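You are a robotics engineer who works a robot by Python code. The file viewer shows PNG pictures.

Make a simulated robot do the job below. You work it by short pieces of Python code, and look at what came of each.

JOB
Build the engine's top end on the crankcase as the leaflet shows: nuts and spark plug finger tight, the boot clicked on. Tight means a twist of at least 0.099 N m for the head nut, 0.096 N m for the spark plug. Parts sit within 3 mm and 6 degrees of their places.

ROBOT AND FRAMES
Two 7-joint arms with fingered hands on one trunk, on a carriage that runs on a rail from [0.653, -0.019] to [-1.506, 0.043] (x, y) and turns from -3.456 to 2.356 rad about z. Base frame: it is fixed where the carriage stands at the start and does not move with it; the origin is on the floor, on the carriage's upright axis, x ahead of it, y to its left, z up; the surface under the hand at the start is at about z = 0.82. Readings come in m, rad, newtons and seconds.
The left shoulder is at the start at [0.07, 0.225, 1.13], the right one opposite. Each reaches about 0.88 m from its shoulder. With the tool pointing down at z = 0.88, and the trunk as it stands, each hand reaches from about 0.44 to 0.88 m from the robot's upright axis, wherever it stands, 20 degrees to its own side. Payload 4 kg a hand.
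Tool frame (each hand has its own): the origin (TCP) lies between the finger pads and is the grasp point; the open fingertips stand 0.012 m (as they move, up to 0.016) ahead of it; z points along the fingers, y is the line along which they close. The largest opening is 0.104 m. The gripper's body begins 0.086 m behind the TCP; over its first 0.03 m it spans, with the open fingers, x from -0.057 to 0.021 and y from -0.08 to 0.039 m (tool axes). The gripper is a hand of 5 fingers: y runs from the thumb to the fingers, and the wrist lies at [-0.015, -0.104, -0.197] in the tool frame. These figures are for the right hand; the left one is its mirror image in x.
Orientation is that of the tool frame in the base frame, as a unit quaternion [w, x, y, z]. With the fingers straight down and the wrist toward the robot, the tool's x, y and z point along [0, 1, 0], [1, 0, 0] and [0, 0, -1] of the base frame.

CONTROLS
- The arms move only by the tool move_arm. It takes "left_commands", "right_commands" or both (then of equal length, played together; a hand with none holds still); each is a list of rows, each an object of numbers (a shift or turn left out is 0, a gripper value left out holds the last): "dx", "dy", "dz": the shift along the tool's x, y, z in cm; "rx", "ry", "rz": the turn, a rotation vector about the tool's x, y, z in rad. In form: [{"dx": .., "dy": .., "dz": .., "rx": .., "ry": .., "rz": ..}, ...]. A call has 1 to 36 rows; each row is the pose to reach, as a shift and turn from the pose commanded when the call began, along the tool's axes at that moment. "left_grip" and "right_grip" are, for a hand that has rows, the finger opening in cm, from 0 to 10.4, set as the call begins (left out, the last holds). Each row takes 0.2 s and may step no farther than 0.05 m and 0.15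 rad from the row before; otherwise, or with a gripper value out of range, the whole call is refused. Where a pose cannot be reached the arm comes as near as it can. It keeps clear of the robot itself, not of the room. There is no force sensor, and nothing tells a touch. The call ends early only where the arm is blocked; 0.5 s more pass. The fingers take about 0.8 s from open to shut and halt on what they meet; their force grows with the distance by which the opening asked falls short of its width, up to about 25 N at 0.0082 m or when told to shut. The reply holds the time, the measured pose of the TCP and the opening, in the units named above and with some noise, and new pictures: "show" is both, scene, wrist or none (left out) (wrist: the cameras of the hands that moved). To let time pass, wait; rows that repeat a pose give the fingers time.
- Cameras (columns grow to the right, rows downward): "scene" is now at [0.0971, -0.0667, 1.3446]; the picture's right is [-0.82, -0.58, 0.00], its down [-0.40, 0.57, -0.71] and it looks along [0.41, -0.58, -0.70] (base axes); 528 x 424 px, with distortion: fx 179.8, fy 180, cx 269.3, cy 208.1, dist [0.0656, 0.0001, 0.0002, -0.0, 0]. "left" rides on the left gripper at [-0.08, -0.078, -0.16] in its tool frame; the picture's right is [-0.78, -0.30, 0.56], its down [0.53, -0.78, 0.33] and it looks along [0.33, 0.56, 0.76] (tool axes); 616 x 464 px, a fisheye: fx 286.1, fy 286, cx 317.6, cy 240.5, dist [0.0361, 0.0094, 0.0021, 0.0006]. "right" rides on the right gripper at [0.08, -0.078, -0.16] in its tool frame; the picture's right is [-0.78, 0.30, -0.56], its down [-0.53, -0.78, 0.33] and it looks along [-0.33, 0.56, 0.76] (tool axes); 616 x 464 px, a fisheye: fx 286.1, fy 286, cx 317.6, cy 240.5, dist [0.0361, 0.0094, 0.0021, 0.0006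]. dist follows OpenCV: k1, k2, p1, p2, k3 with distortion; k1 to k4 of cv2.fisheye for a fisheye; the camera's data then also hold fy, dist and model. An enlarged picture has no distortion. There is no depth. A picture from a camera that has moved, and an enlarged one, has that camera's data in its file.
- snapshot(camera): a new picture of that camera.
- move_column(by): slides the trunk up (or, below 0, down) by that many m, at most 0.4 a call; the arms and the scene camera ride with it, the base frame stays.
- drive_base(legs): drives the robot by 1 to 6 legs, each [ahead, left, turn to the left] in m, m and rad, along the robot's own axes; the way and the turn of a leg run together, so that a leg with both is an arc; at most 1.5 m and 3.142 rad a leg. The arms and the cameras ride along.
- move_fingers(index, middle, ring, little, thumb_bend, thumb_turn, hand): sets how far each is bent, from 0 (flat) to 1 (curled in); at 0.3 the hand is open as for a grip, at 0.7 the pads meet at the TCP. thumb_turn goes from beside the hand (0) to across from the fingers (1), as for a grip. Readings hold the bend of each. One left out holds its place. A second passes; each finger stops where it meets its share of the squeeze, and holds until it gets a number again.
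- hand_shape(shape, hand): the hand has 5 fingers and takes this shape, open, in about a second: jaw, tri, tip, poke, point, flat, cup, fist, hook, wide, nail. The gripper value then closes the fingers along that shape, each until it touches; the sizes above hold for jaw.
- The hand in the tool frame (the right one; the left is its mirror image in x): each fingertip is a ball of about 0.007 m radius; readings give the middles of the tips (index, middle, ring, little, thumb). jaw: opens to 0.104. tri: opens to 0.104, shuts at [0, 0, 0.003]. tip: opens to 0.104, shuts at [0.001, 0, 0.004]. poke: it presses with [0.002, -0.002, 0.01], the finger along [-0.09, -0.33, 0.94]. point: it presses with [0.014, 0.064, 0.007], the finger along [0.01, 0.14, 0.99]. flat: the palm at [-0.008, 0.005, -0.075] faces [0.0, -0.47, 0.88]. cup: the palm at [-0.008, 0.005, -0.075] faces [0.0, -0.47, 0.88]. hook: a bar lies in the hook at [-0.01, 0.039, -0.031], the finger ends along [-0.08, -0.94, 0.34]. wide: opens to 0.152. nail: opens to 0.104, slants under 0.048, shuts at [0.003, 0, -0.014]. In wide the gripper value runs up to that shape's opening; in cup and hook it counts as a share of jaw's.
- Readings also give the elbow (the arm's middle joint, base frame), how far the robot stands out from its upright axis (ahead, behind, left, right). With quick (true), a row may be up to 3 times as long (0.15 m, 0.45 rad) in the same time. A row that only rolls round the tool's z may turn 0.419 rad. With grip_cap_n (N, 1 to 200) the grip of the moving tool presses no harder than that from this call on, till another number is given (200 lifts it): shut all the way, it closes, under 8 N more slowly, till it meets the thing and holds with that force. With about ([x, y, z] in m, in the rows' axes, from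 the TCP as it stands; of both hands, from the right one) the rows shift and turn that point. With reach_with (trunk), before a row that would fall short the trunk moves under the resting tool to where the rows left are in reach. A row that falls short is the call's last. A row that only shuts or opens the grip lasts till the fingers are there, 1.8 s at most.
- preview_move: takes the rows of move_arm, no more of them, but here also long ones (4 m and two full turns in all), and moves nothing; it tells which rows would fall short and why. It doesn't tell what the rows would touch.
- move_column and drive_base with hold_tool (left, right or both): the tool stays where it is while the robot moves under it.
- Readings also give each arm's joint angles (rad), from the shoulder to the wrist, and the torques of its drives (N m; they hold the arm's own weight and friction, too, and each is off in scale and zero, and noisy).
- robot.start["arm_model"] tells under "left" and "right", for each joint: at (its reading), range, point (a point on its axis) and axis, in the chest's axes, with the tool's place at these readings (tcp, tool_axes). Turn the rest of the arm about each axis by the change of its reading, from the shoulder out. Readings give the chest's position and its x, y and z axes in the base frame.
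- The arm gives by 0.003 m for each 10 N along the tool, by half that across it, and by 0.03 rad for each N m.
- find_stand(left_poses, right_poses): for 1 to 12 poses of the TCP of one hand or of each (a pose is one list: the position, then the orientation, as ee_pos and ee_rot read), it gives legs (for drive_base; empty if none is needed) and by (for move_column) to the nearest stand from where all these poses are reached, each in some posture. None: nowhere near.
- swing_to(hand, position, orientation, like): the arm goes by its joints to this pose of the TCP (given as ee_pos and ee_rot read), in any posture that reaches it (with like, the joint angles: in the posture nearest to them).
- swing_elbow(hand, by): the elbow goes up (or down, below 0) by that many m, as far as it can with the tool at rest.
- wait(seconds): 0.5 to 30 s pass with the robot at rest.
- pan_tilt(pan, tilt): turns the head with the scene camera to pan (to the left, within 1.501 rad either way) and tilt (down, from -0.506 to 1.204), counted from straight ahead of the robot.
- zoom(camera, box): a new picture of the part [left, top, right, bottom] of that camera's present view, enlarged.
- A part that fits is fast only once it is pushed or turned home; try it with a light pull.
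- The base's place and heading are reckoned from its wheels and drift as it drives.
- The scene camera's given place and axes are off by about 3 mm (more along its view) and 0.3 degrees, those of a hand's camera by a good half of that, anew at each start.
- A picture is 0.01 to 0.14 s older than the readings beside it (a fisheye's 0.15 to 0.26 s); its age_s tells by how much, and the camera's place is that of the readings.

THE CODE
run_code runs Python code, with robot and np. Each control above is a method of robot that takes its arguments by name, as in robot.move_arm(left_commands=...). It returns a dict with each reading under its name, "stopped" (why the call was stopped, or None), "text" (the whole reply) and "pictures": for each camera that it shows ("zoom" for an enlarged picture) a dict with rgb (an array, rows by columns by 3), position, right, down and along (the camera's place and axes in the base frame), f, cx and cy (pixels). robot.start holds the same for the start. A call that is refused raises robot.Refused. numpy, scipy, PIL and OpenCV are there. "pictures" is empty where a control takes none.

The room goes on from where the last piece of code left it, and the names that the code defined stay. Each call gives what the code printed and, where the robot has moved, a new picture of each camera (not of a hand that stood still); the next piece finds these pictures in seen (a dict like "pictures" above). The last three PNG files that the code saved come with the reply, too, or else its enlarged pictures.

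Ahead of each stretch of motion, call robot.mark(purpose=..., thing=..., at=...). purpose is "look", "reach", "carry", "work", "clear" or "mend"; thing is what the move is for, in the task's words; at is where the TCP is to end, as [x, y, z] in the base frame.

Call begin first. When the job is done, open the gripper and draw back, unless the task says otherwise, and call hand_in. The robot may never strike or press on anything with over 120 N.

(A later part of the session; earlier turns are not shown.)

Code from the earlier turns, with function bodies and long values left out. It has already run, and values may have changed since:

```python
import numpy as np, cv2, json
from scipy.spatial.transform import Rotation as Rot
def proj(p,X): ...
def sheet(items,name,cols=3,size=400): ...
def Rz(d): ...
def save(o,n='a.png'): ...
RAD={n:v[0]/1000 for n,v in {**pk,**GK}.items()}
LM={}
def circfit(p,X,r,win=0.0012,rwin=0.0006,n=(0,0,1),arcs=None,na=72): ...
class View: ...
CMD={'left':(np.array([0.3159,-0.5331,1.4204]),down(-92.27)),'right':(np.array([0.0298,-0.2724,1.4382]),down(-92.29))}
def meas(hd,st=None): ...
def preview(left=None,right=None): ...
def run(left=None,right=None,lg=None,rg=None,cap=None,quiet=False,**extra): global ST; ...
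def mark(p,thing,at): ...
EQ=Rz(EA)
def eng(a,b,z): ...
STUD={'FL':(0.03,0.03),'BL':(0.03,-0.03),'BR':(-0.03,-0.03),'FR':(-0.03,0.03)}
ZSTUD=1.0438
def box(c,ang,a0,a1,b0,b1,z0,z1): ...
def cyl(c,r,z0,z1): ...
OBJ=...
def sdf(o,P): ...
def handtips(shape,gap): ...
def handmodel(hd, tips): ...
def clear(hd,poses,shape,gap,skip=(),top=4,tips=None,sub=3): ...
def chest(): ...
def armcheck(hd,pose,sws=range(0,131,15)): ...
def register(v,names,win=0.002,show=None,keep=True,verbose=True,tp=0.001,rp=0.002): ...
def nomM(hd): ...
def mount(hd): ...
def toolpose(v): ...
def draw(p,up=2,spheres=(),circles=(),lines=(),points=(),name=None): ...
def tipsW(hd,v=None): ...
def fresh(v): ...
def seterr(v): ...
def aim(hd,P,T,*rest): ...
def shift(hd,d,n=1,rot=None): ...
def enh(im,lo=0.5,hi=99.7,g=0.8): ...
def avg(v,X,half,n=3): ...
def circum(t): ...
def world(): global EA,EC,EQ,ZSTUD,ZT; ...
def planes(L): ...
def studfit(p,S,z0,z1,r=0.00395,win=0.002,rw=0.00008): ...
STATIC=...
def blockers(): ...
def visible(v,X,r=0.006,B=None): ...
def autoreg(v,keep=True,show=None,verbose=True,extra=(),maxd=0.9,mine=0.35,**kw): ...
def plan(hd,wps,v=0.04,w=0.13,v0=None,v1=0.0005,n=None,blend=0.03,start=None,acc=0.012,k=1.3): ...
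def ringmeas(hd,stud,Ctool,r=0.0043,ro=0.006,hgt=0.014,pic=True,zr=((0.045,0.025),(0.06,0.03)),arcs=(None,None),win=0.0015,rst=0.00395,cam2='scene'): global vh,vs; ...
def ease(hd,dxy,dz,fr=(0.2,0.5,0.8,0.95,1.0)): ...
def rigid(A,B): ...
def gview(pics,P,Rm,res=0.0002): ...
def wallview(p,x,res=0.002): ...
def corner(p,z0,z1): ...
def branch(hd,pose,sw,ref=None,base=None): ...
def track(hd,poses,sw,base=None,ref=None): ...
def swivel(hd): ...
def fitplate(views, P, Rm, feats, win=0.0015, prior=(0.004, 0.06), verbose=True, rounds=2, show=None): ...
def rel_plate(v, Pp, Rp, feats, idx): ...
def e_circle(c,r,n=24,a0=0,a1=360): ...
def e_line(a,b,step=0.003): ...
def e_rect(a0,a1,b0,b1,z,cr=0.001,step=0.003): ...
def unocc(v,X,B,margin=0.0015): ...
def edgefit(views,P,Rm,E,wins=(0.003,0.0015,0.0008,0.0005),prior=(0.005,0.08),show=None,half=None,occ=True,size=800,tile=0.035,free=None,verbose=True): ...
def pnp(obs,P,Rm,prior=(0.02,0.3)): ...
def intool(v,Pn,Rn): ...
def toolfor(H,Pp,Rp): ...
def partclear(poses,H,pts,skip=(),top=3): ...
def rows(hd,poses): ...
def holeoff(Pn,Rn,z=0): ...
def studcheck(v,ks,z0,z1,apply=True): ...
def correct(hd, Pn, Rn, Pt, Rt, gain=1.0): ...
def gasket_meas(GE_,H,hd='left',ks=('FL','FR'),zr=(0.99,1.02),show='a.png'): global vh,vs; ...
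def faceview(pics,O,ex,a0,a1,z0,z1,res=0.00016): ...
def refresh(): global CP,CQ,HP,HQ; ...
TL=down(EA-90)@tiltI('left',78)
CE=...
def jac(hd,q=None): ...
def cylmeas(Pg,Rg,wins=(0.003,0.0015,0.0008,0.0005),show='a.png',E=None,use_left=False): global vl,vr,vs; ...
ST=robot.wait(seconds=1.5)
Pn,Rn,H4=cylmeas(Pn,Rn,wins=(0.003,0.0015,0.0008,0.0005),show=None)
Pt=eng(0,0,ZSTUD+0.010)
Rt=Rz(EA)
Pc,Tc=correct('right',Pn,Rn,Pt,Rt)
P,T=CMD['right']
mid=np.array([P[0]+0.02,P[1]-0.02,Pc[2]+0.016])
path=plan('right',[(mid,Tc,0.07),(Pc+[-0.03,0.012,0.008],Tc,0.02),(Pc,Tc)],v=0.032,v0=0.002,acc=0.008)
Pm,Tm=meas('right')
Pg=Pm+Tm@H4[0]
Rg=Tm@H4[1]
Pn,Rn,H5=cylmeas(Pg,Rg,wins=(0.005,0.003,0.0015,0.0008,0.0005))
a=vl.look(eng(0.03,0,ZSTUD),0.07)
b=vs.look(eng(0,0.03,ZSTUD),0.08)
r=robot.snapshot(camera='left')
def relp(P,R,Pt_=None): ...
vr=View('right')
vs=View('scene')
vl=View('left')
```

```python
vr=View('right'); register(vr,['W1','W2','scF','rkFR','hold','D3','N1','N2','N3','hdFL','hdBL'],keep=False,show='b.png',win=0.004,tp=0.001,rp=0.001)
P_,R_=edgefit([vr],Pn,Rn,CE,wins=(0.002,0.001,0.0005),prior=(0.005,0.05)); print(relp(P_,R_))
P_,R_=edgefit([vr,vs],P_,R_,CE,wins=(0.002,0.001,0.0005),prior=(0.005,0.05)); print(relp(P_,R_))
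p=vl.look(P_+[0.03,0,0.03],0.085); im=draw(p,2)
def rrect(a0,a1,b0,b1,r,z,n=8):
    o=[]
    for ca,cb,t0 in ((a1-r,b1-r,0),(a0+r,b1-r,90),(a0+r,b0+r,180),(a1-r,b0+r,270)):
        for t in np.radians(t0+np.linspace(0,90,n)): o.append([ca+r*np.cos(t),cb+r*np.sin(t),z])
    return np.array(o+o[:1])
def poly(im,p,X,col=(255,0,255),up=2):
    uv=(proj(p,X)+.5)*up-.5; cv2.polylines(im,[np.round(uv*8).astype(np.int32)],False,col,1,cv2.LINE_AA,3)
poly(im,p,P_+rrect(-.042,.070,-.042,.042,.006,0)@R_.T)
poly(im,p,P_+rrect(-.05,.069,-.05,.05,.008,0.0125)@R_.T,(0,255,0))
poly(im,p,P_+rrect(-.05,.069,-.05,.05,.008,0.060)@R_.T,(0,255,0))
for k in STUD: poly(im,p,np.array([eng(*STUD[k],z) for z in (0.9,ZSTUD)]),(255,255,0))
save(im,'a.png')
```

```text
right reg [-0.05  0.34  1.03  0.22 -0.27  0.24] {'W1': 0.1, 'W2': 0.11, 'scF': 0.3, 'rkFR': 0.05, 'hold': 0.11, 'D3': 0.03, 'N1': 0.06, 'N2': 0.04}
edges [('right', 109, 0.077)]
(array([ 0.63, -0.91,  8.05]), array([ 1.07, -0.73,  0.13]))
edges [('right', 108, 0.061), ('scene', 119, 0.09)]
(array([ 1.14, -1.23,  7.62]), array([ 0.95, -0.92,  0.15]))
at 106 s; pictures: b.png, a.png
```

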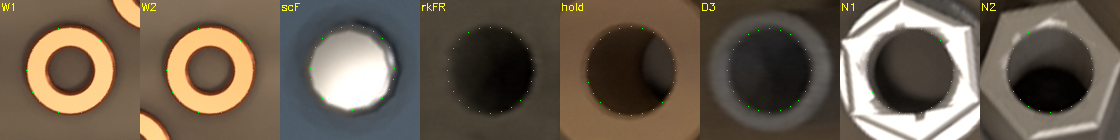

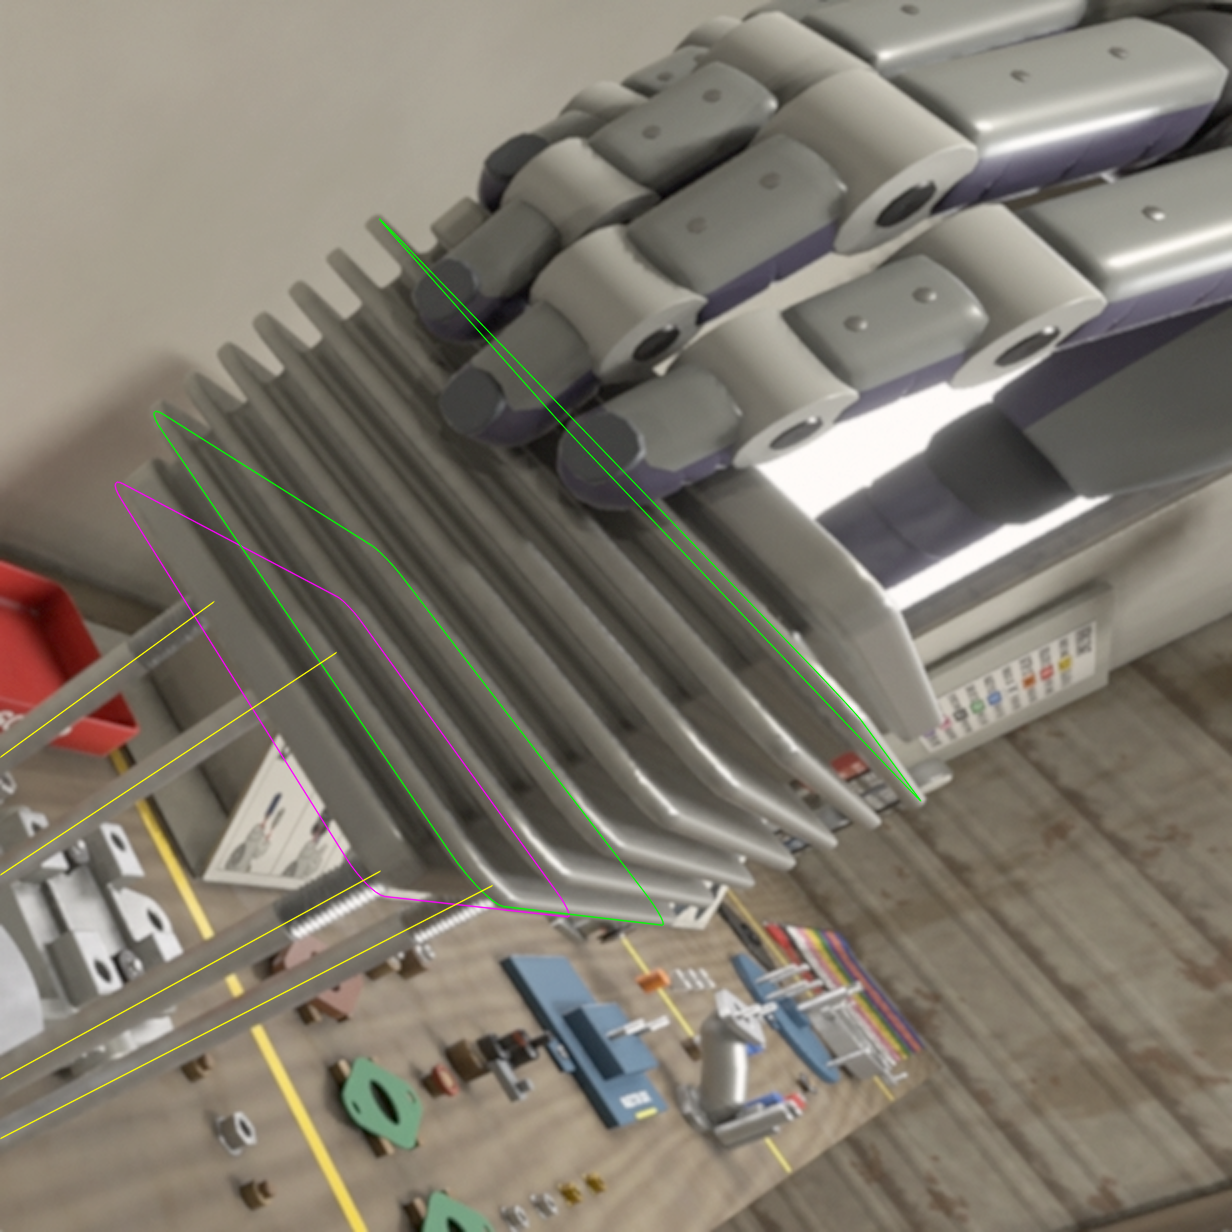

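```python
NS=[n for n in STATIC if n[0]!='s' or n=='scF']
def cylm(Pg,Rg,show=None,wins=(0.004,0.002,0.001,0.0005),names=['W1','W2','scF','rkFR','hold','D3','N1','N2','N3']):
    global vr,vs
    vr=View('right'); B=blockers(); register(vr,[n for n in names if visible(vr,LM[n],RAD[n],B)],keep=False,win=0.004,tp=0.001,rp=0.001)
    vs=View('scene'); autoreg(vs,keep=False,verbose=False)
    out=[]
    for vv in ([vr],[vs],[vr,vs]):
        P_,R_=edgefit(vv,Pg,Rg,CE,wins=wins,prior=(0.005,0.05),show=show if len(vv)==2 else None); print([v.cam for v in vv],relp(P_,R_)); out.append((P_,R_))
        Pg,Rg=P_,R_
    print('tips in part',np.round((tipsW('right',vr)-P_)@R_*1000,1).tolist())
    return out
Pn=eng(0.0009,-0.0011,ZSTUD+0.0079); Rn=EQ@Rot.from_rotvec(np.radians([0.9,-0.8,0.15])).as_matrix()
Pt=eng(0.0002,-0.0002,ZSTUD+0.0035)
Pc,Tc=correct('right',Pn,Rn,Pt,Rt,0.9)
P,T=CMD['right']; print((Pc-P)*1000)
run(right=[lerp((P,T),(Pc,Tc),f) for f in (0.15,0.5,0.85,1.0)])
print(ST['right_fingertips'])
o=cylm(Pt,Rt,'a.png')
```

```text
[ 0.0435  1.658  -4.5666]
Traceback (most recent call last):
  File "code95", line 17, in <module>
    run(right=[lerp((P,T),(Pc,Tc),f) for f in (0.15,0.5,0.85,1.0)])
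               ^^^^
NameError: name 'lerp' is not defined
at 106 s; pictures: none, as the robot has not moved
```

```python
def lerpp(A,B,f):
    return A[0]+(B[0]-A[0])*f, Rot.from_rotvec(Rot.from_matrix(B[1]@A[1].T).as_rotvec()*f).as_matrix()@A[1]
def goto(hd,Pc,Tc,fr=(0.15,0.5,0.85,1.0)): return [lerpp(CMD[hd],(np.array(Pc,float),Tc),f) for f in fr]
run(right=goto('right',Pc,Tc))
print(ST['right_fingertips'])
o=cylm(Pt,Rt,'a.png')
```

```text
t 106.8
right at [ 0.4944 -0.4572  1.1028] err mm [1.1 1.  0.3] rot mrad [ 2.1  2.8 -4.9] gap 0.1147 q [1.328, 0.314, -1.388, 1.784, 1.464, -1.04, -0.194] elbow [0.0729, -0.3918, 1.2494] chest z 1.3278
  > right joints allow a turn about the tool's z of: [2.967, -2.793]
[[0.0067, 0.0664, -0.0023], [-0.0111, 0.0647, 0.0019], [-0.0271, 0.0648, -0.0029], [-0.0427, 0.0559, -0.0178], [0.0, -0.0642, -0.0009]]
right reg [ 2.15  0.73 -2.18  0.95  0.52 -3.58] {'W1': 0.52, 'W2': 0.27, 'scF': 0.86, 'rkFR': 0.06, 'hold': 1.55, 'D3': 0.32, 'N1': 0.4, 'N2': 0.17}
edges [('right', 113, 0.069)]
['right'] (array([0.6 , 2.75, 2.  ]), array([ 0.02,  0.39, -0.74]))
edges [('scene', 116, 0.086)]
['scene'] (array([-0.46,  1.82,  5.23]), array([-0.2 ,  0.43, -0.47]))
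edges [('right', 112, 0.085), ('scene', 109, 0.47)]
['right', 'scene'] (array([-4.66,  3.28,  6.58]), array([-0.86,  3.04, -1.47]))
tips in part [[78.6, 12.8, 59.7], [77.9, -5.1, 55.6], [78.1, -21.0, 60.5], [68.4, -36.8, 74.6], [-51.0, 1.7, 46.2]]
at 107 s; pictures: scene, right, a.png
```

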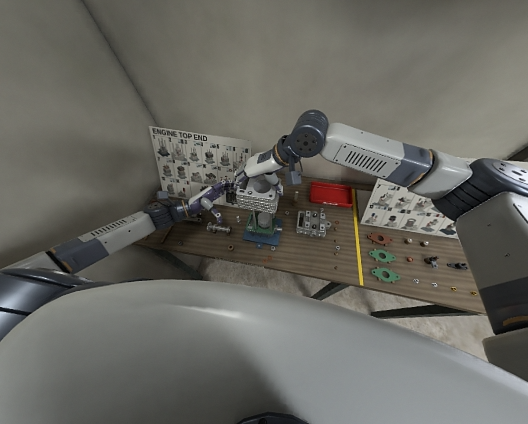

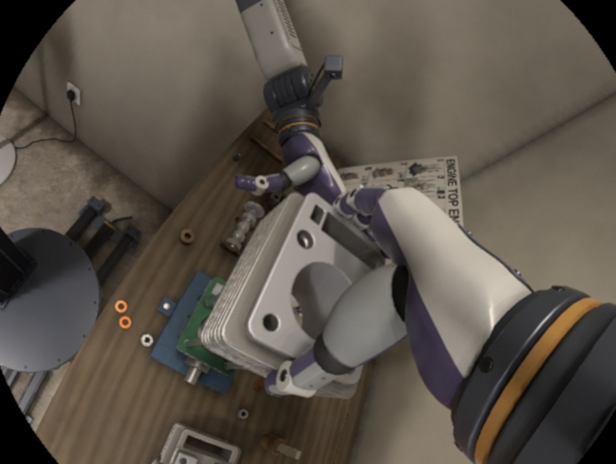

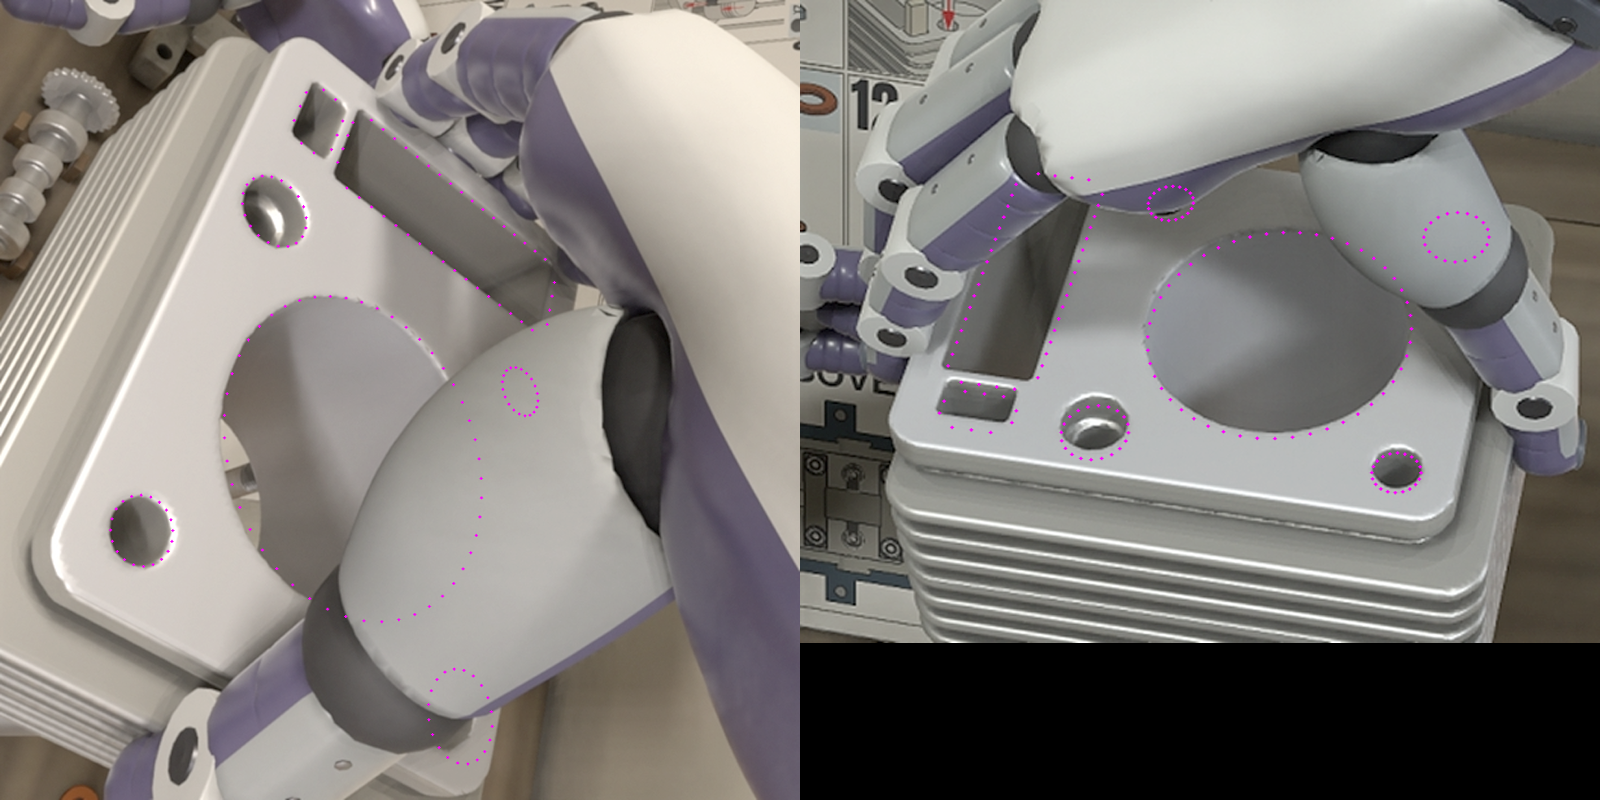

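```python
vr=View('right'); register(vr,['W1','W2','scF','rkFR','hold','D3','N1','N2'],keep=False,show='b.png',win=0.006,tp=0.002,rp=0.006)
P_,R_=edgefit([vr],*o[1],CE,wins=(0.003,0.002,0.001,0.0005),prior=(0.005,0.05)); print(relp(P_,R_))
P_,R_=edgefit([vr,vs],*o[1],CE,wins=(0.002,0.001,0.0005),prior=(0.005,0.05)); print(relp(P_,R_))
vl=View('left'); autoreg(vl,win=0.003,keep=False,mine=0.3)
def leftover(P_,R_,name='a.png'):
    p=vl.look(P_+[0.03,0,0.03],0.085); im=draw(p,2)
    poly(im,p,P_+rrect(-.042,.070,-.042,.042,.006,0)@R_.T)
    poly(im,p,P_+rrect(-.05,.069,-.05,.05,.008,0.0125)@R_.T,(0,255,0))
    poly(im,p,P_+rrect(-.05,.069,-.05,.05,.008,0.060)@R_.T,(0,255,0))
    for k in STUD: poly(im,p,np.array([eng(*STUD[k],z) for z in (0.9,ZSTUD)]),(255,255,0))
    save(im,name)
leftover(*o[1])
```

```text
right reg [-1.47 -1.81  1.6   5.67 -7.25  7.4 ] {'W1': 0.11, 'W2': 0.12, 'scF': 0.28, 'rkFR': 0.05, 'hold': 0.13, 'D3': 0.04, 'N1': 0.09, 'N2': 0.06}
edges [('right', 103, 0.066)]
(array([0.36, 2.01, 5.34]), array([ 0.47, -0.38,  0.02]))
edges [('right', 102, 0.078), ('scene', 115, 0.2)]
(array([1.71, 1.69, 4.15]), array([ 0.52, -0.96,  0.23]))
left reg [-0.18  0.32  0.25 -0.33  0.6   0.28] {'W2': 0.03, 'W4': 0.37, 'scF': 0.18, 'hdFL': 0.07, 'hdBR': 0.05, 'hdP': 0.06, 'N2': 0.07, 'N4': 0.15}
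at 107 s; pictures: b.png, a.png
```

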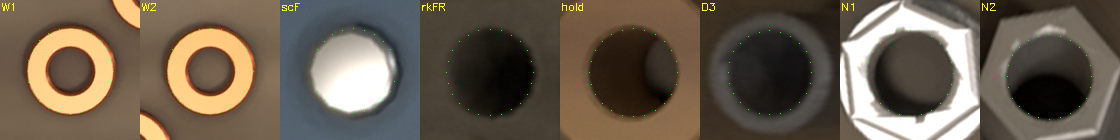

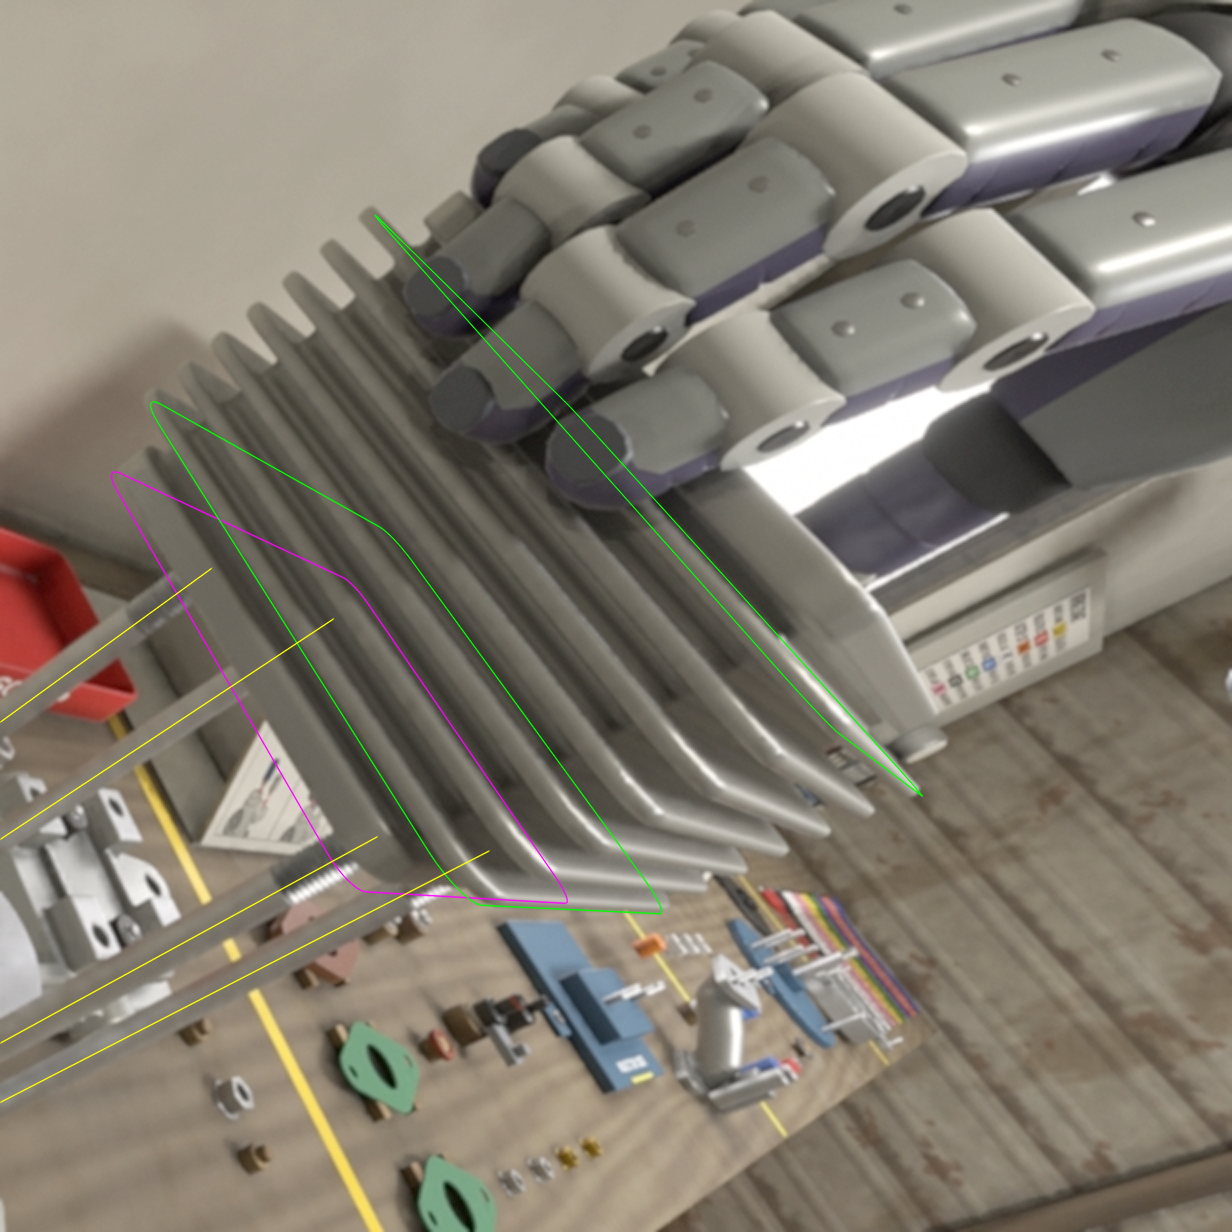

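```python
P,T=CMD['right']
T2=Rz(0.15)@T
d=EQ@np.array([0.0001,-0.0009,0])
path=[(P+d*f+[0,0,-z],T2) for f,z in ((0.6,0.0008),(1,0.002),(1,0.004),(1,0.0065),(1,0.009),(1,0.0115),(1,0.0125),(1,0.0125))]
mark('carry','cylinder',P+d+[0,0,-0.12])
run(right=path)
print(ST['right_fingertips'],ST['right_joint torques'])
def cylm(Pg,Rg,show=None,wins=(0.004,0.002,0.001,0.0005),names=['W1','W2','scF','rkFR','hold','D3','N1','N2','N3']):
    global vr,vs
    vs=View('scene'); autoreg(vs,keep=False,verbose=False)
    vr=View('right'); B=blockers(); register(vr,[n for n in names if visible(vr,LM[n],RAD[n],B)],keep=False,win=0.005,tp=0.0015,rp=0.004)
    out=[]
    for vv in ([vr],[vs],[vr,vs]):
        P_,R_=edgefit(vv,Pg,Rg,CE,wins=wins,prior=(0.005,0.05),show=show if len(vv)==2 else None); print([v.cam for v in vv],relp(P_,R_)); out.append((P_,R_))
        Pg,Rg=P_,R_
    print('tips in part',np.round((tipsW('right',vr)-P_)@R_*1000,1).tolist())
    return out
o=cylm(eng(0,0,ZSTUD-0.005),Rt,'a.png',wins=(0.007,0.004,0.002,0.001,0.0005))
```

```text
t 108.4
right at [ 0.494  -0.4609  1.0902] err mm [ 0.6 -1.8  0.2] rot mrad [ 2.1  2.8 -7.5] gap 0.1138 q [1.307, 0.314, -1.4, 1.773, 1.449, -1.025, -0.206] elbow [0.0701, -0.387, 1.2474] chest z 1.3278
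  > right joints allow a turn about the tool's z of: [2.967, -2.793]
[[0.0067, 0.0664, -0.0023], [-0.0111, 0.0656, 0.0026], [-0.0271, 0.0648, -0.0029], [-0.0427, 0.0559, -0.0178], [0.0, -0.0642, -0.0009]] [23.61, -2.12, 10.18, 2.62, 0.36, 1.89, 0.18]
right reg [-0.57  1.5   0.23  2.79 -0.59 -0.9 ] {'W1': 0.11, 'W2': 0.1, 'scF': 0.33, 'rkFR': 0.1, 'hold': 0.07, 'D3': 0.08, 'N1': 0.03, 'N2': 0.04}
edges [('right', 110, 0.079)]
['right'] (array([-0.9 ,  0.65, -7.42]), array([-0.16,  0.67, -0.44]))
edges [('scene', 118, 0.073)]
['scene'] (array([-0.31,  0.8 , -7.83]), array([-0.19,  0.43, -0.34]))
edges [('right', 109, 0.061), ('scene', 117, 0.14)]
['right', 'scene'] (array([ 0.17,  0.45, -8.33]), array([-0.07,  0.17, -0.29]))
tips in part [[76.0, 12.9, 60.9], [75.7, -5.0, 56.3], [74.9, -20.9, 62.1], [65.6, -36.4, 77.0], [-54.3, 3.9, 54.0]]
at 108 s; pictures: scene, right, a.png
```

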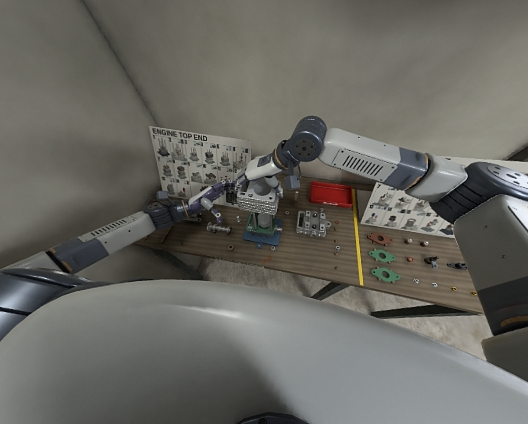

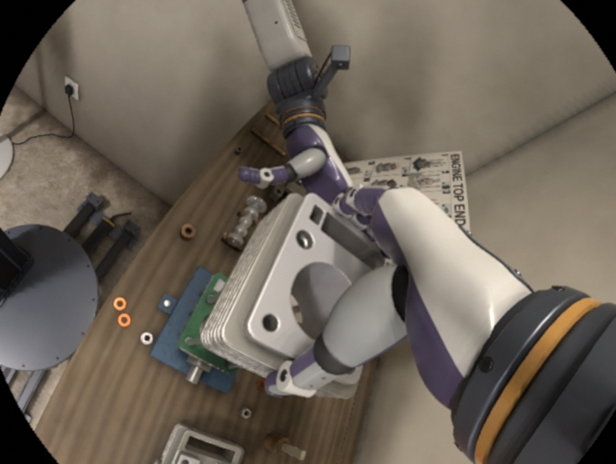

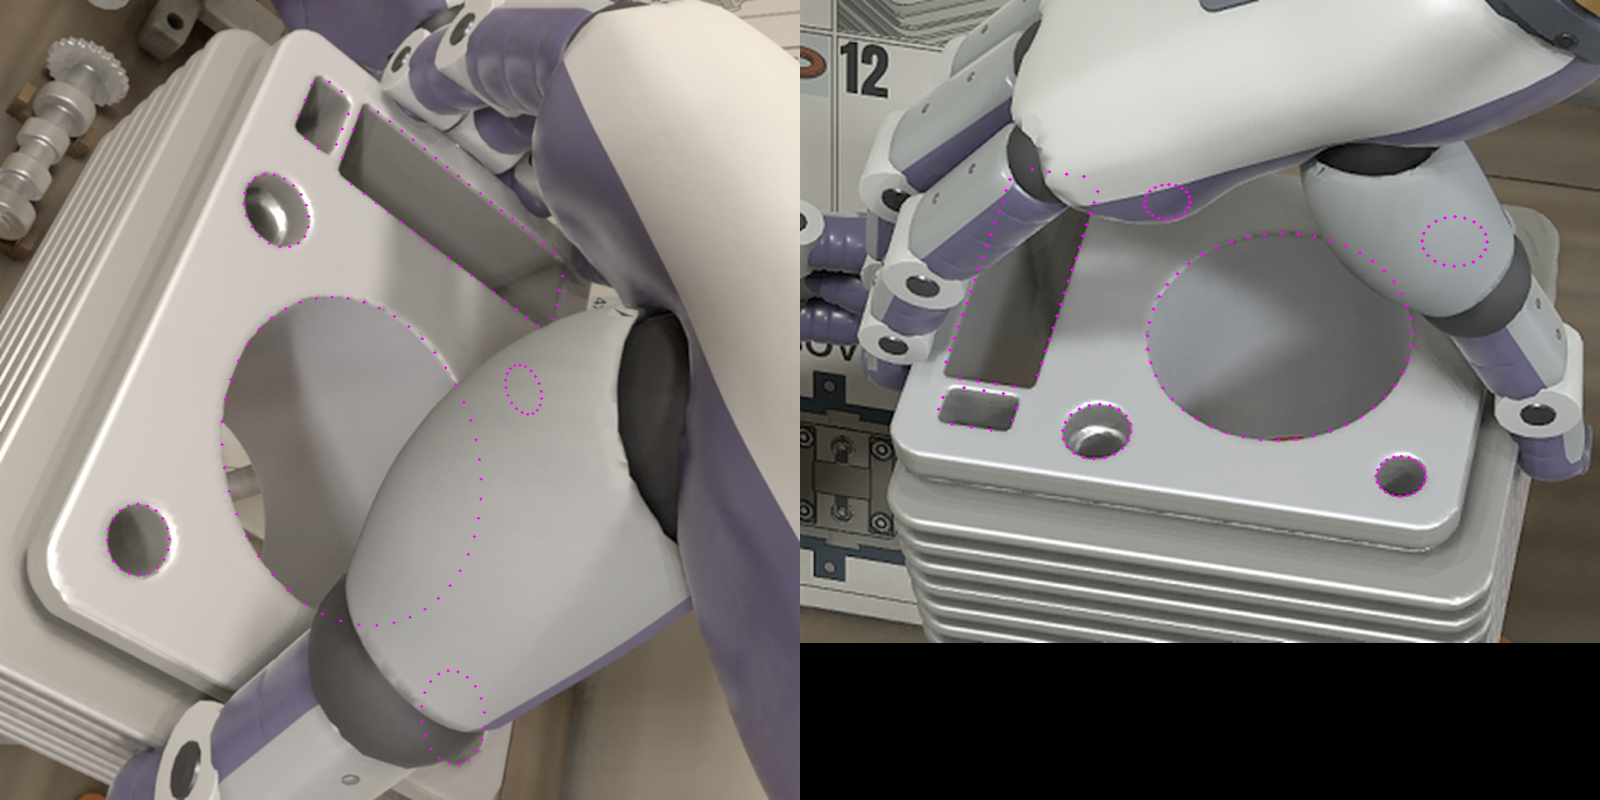

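```python
zc=ZSTUD-0.0079
P,T=CMD['right']; ZH=0.936
Pr=P+[0,0.0003,ZH-zc]
print(clear('right',[(Pr,T)],'wide',0.118,tips=np.array(ST['right_fingertips'])))
def handhand(pl,tl,pr,tr):
    Cl,Rl,nl=handmodel('left',tl); Cr,Rr_,nr=handmodel('right',tr)
    A=pl[0]+Cl@pl[1].T; B=pr[0]+Cr@pr[1].T; D=np.linalg.norm(A[:,None]-B[None],axis=2)-Rl[:,None]-Rr_[None]; i=np.unravel_index(D.argmin(),D.shape); return round(D[i]*1000,1),nl[i[0]],nr[i[1]]
for zr in (0.042,0.046,0.05):
  for g in (0.135,0.1):
    Pl=eng(0.059,0,ZH+zr)
    print(zr,g,handhand((Pl,TL),handtips('wide',g),(Pr,T),np.array(ST['right_fingertips'])),handhand((Pl,TL),handtips('wide',g),(Pr,T),handtips('wide',0.135)), clear('left',[(eng(0.059,0,0.883+zr),TL)],'wide',g))
print(OBJ['plug'],OBJ['cam'],OBJ['case'],OBJ['piston'])
p=vs.look(eng(0,0,0.934),0.04); c,r,q=circfit(p,eng(0,0,0.934),0.025,win=0.002,rwin=0.002); print(EQ.T@(c-eng(0,0,0.934))*1000,r)
save(draw(p,2),'a.png')
```

```text
[(4.6, 'studBL', 'f3'), (4.8, 'studFR', 'thumb'), (9.2, 'studFL', 'f0'), (21.5, 'studBR', 'thumb')]
0.042 0.135 (np.float64(26.3), 'f0', 'f3') (np.float64(24.2), 'f0', 'f2') [(17.1, 'plug', 'f3'), (27.9, 'cam', 'palm'), (28.2, 'case', 'f2'), (45.9, 'studBL', 'f0')]
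0.042 0.1 (np.float64(15.0), 'f0', 'f3') (np.float64(15.4), 'f0', 'f2') [(12.8, 'plug', 'f3'), (13.0, 'case', 'f2'), (25.7, 'studBL', 'f0'), (27.2, 'studFL', 'thumb')]
0.046 0.135 (np.float64(24.6), 'f0', 'f3') (np.float64(23.3), 'f0', 'f3') [(20.3, 'plug', 'f3'), (30.4, 'case', 'f2'), (31.9, 'cam', 'palm'), (45.9, 'studBL', 'f0')]
0.046 0.1 (np.float64(12.0), 'f0', 'f3') (np.float64(14.4), 'f0', 'f2') [(15.1, 'case', 'f3'), (16.3, 'plug', 'f3'), (25.7, 'studBL', 'f0'), (27.2, 'studFL', 'thumb')]
0.05 0.135 (np.float64(23.0), 'f0', 'f3') (np.float64(21.1), 'f0', 'f3') [(23.7, 'plug', 'f3'), (32.9, 'case', 'f2'), (35.8, 'cam', 'palm'), (45.9, 'studBL', 'f0')]
0.05 0.1 (np.float64(9.3), 'f0', 'f3') (np.float64(13.0), 'f0', 'f3') [(16.9, 'case', 'f3'), (19.8, 'plug', 'f3'), (25.7, 'studBL', 'f0'), (27.2, 'studFL', 'thumb')]
('cyl', array([ 0.603, -0.484]), 0.009, 0.819, 0.875) ('box', array([ 0.678 , -0.4399,  0.8405]), array([[ 0.9996,  0.0279,  0.    ],
       [-0.0279,  0.9996, -0.    ],
       [-0.    ,  0.    ,  1.    ]]), array([0.05  , 0.022 , 0.0215])) ('box', array([ 0.4987, -0.4651,  0.8507]), array([[ 0.9997,  0.0258,  0.    ],
       [-0.0258,  0.9997, -0.    ],
       [-0.    ,  0.    ,  1.    ]]), array([0.056 , 0.042 , 0.0318])) ('cyl', array([ 0.4847, -0.4647]), 0.0255, 0.8825, 0.934)
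[-0.6484  2.1118  0.    ] 0.02606806667767795
at 108 s; pictures: a.png
```

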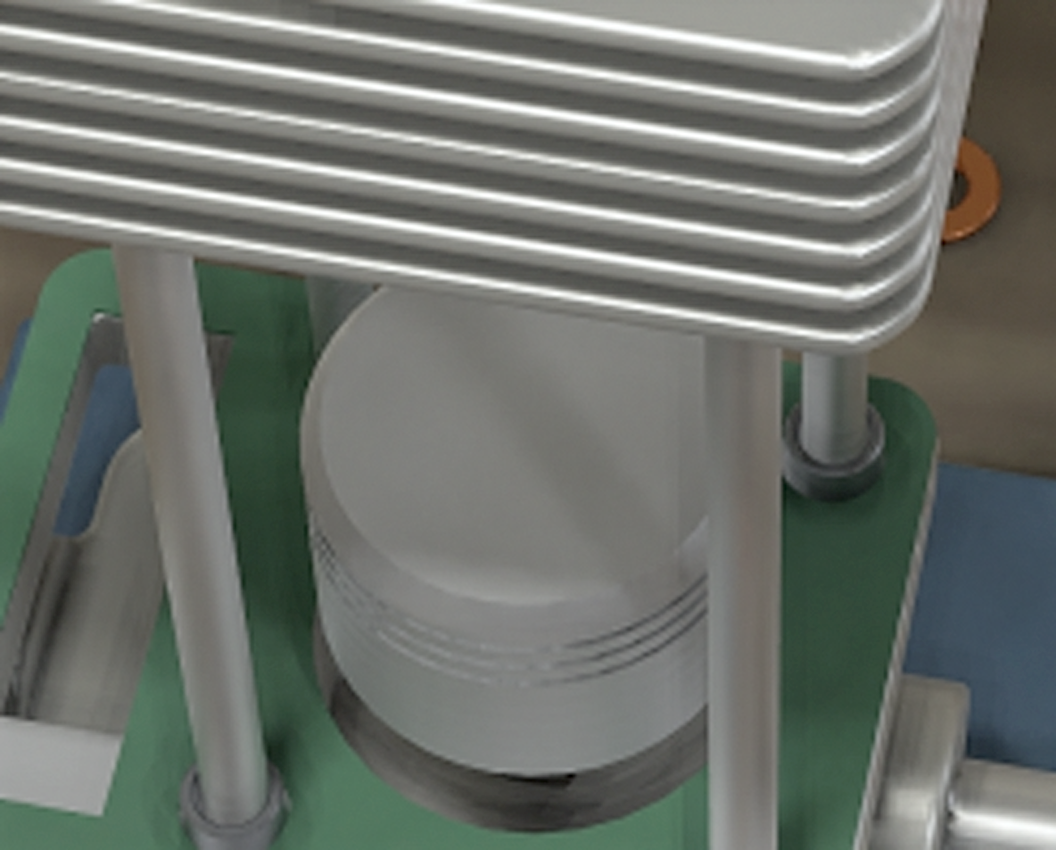

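```python
Pl=eng(0.0595,-0.0015,ZH+0.046)
pr=plan('right',[(Pr,T)],v=0.014,v0=0.002,acc=0.004)
n=len(pr); print(n,[round(p[0][2],4) for p in pr])
pl=[CMD['left']]*3+plan('left',[(Pl,TL)],n=n-3,v0=0.002,acc=0.004)
print(len(pl),min(handhand(a,handtips('wide',0.14),b,np.array(ST['right_fingertips']))[0] for a,b in zip(pl,pr)))
print(preview(left=pl,right=pr))
mark('carry','cylinder',Pr)
run(left=pl,right=pr,lg=13.5)
print(ST['right_fingertips'],ST['right_joint torques'],ST['left_joint torques'])
o=cylm(eng(0,0,ZH),Rt,'a.png',wins=(0.007,0.004,0.002,0.001,0.0005))
```

```text
11 [np.float64(1.0862), np.float64(1.0787), np.float64(1.0673), np.float64(1.0538), np.float64(1.0402), np.float64(1.0267), np.float64(1.0131), np.float64(1.0017), np.float64(0.9941), np.float64(0.9907), np.float64(0.9897)]
11 27.9
every row is in reach
left fingertips at the last pose, as now bent (base frame): [[0.554, -0.548, 0.991], [0.557, -0.549, 0.974], [0.564, -0.549, 0.958], [0.588, -0.545, 0.945], [0.56, -0.383, 0.986]]
right fingertips at the last pose, as now bent (base frame): [[0.561, -0.453, 0.997], [0.559, -0.47, 0.991], [0.559, -0.486, 0.997], [0.549, -0.501, 1.012], [0.43, -0.458, 0.989]]
t 111.8
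left at [ 0.5426 -0.4659  0.9825] err mm [-1.9  0.4  0.5] rot mrad [ 1.4 -0.3 -1.9] gap 0.1346 q [-0.131, 0.864, -0.398, 1.812, 2.435, -0.443, -0.36] elbow [0.8746, -0.0873, 1.1019] chest z 1.3285
right at [ 0.4942 -0.4595  0.9882] err mm [ 0.8 -0.7 -1.5] rot mrad [ 0.4 -1.3  1. ] gap 0.1138 q [1.145, 0.311, -1.496, 1.684, 1.332, -0.887, -0.314] elbow [0.0746, -0.3696, 1.1944] chest z 1.3285
  > left joints allow a turn about the tool's z of: [2.793, -0.349]
  > right joints allow a turn about the tool's z of: [2.967, -2.793]
[[0.0067, 0.0664, -0.0023], [-0.0111, 0.0656, 0.0026], [-0.0271, 0.0648, -0.0029], [-0.0427, 0.0559, -0.0178], [-0.0001, -0.0645, -0.0013]] [23.24, -4.25, 9.52, 4.48, 0.54, 1.7, 0.13] [4.42, 12.52, 5.26, 6.25, 0.59, -0.35, -0.17]
right reg [ 0.92  0.42  0.05  3.56 -1.33 -0.26] {'W1': 0.09, 'W2': 0.09, 'scF': 0.4, 'hold': 0.1, 'D3': 0.05, 'N1': 0.03, 'N2': 0.02}
edges [('right', 100, 0.081)]
['right'] (array([  -1.48,    0.  , -109.6 ]), array([-0.92,  0.4 , -0.22]))
edges [('scene', 112, 0.234)]
['scene'] (array([-46.93,  40.04,   3.62]), array([-19.47,  23.12,  -9.81]))
edges [('right', 61, 0.195), ('scene', 108, 0.198)]
['right', 'scene'] (array([-48.43,  33.51,   7.73]), array([-24.86,  24.47, -12.02]))
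tips in part [[136.4, 20.9, 0.9], [142.8, 7.0, -9.4], [144.6, -9.8, -10.6], [135.5, -31.1, -8.0], [25.0, 1.8, -65.4]]
at 112 s; pictures: scene, right, left, a.png
```

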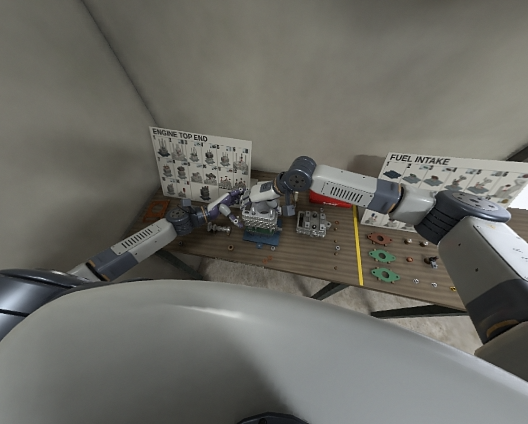

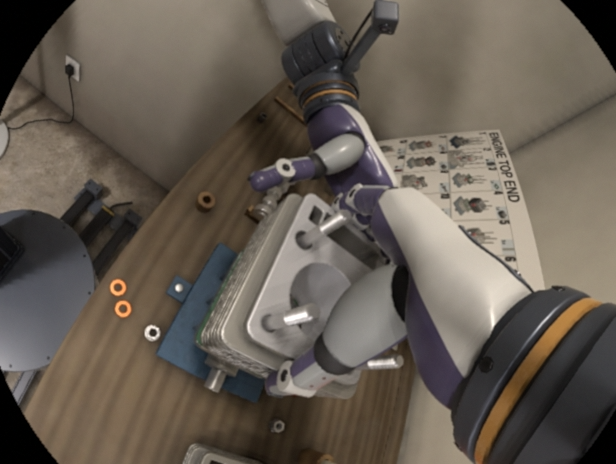

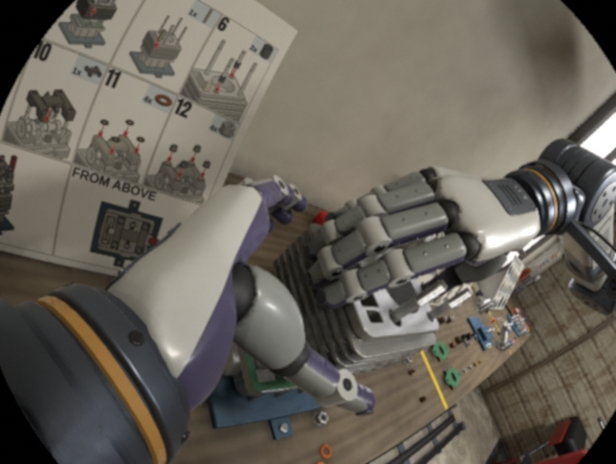

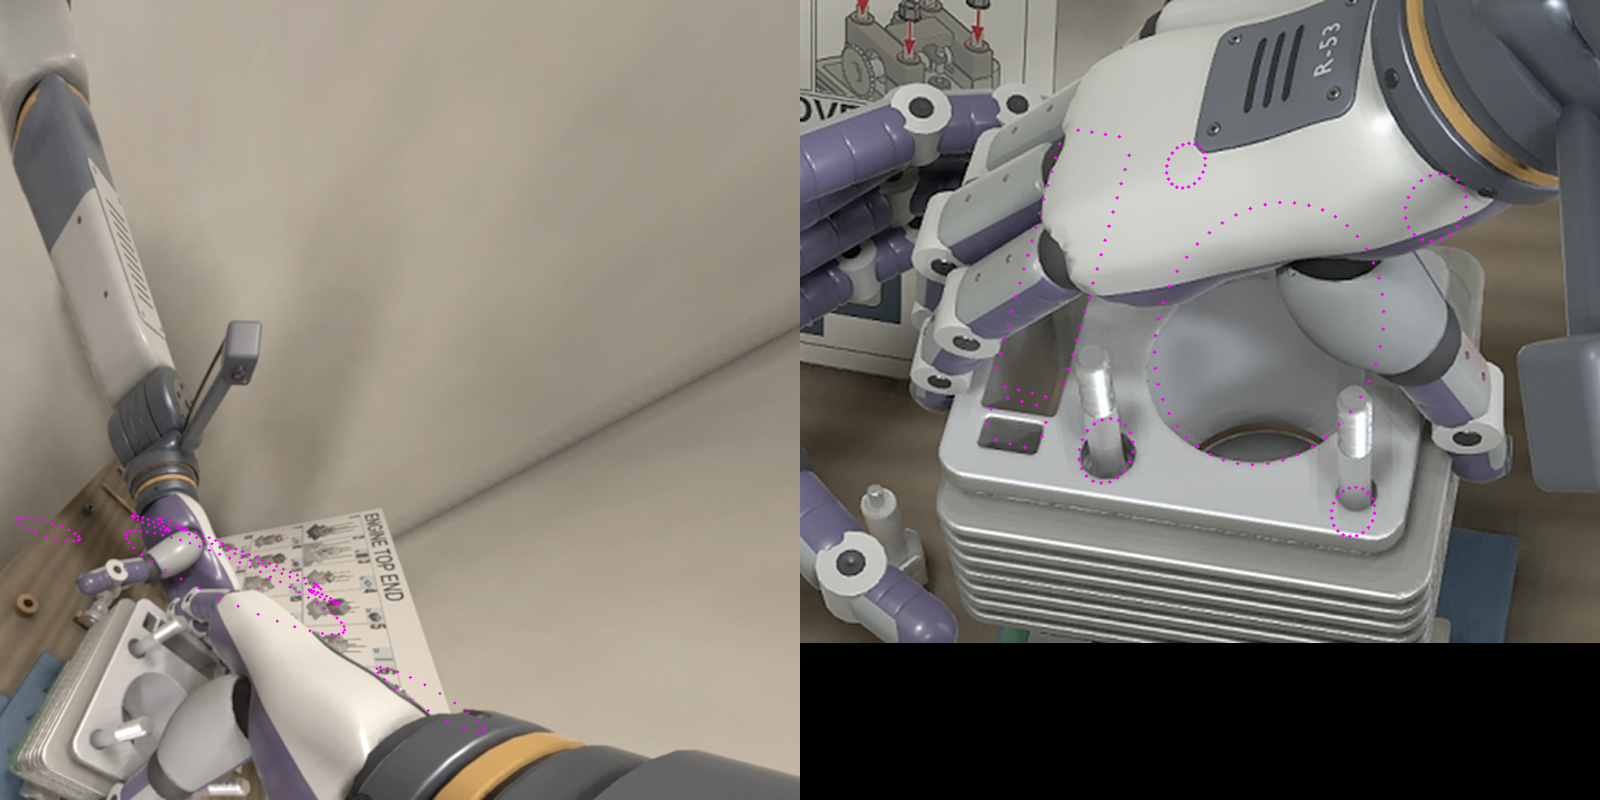

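```python
tq0={h:np.array(ST[h+'_joint torques']) for h in ('left','right')}
def force(hd,t0,n=4):
    J=jac(hd); return np.round(np.linalg.lstsq(J[:6],(np.array(ST[hd+'_joint torques'])-t0)[:6],rcond=None)[0],1)
mark('reach','cylinder',CMD['left'][0])
run(left=[CMD['left']],lg=0,cap=200)
print(ST['left_fingertips'],ST['left_bend'],force('left',tq0['left']),force('right',tq0['right']))
print(np.round((tipsW('left')-eng(0,0,0.9346))@EQ*1000,1))
vs=View('scene'); vr=View('right'); vl=View('left')
sheet([draw(v.look(eng(0.06,0,0.98),0.085),2) for v in (vs,vl)],'a.png',2,800)
```

```text
t 113.7
left at [ 0.5453 -0.4665  0.9819] err mm [ 0.8 -0.2 -0.1] rot mrad [ 0.8 -0.3  3.7] gap 0.0964 q [-0.131, 0.864, -0.394, 1.808, 2.436, -0.445, -0.36] elbow [0.8768, -0.0875, 1.1028] chest z 1.3285
  > left joints allow a turn about the tool's z of: [2.793, -0.349]
[[-0.0056, 0.058, 0.0029], [0.011, 0.0549, 0.0043], [0.0272, 0.0545, 0.0003], [0.0424, 0.0471, -0.0139], [0.0007, -0.0602, 0.001]] [0.3, 0.33, 0.34, 0.4, 0.34, 0.97] [ 0.  -3.5 -1.2] [-0.4  0.1  0.7]
[[ 56.5 -59.7  52.1]
 [ 58.6 -56.6  35.6]
 [ 65.8 -56.1  20.6]
 [ 82.9 -48.7   8.7]
 [ 59.2  58.5  46.5]]
at 114 s; pictures: scene, left, a.png
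```

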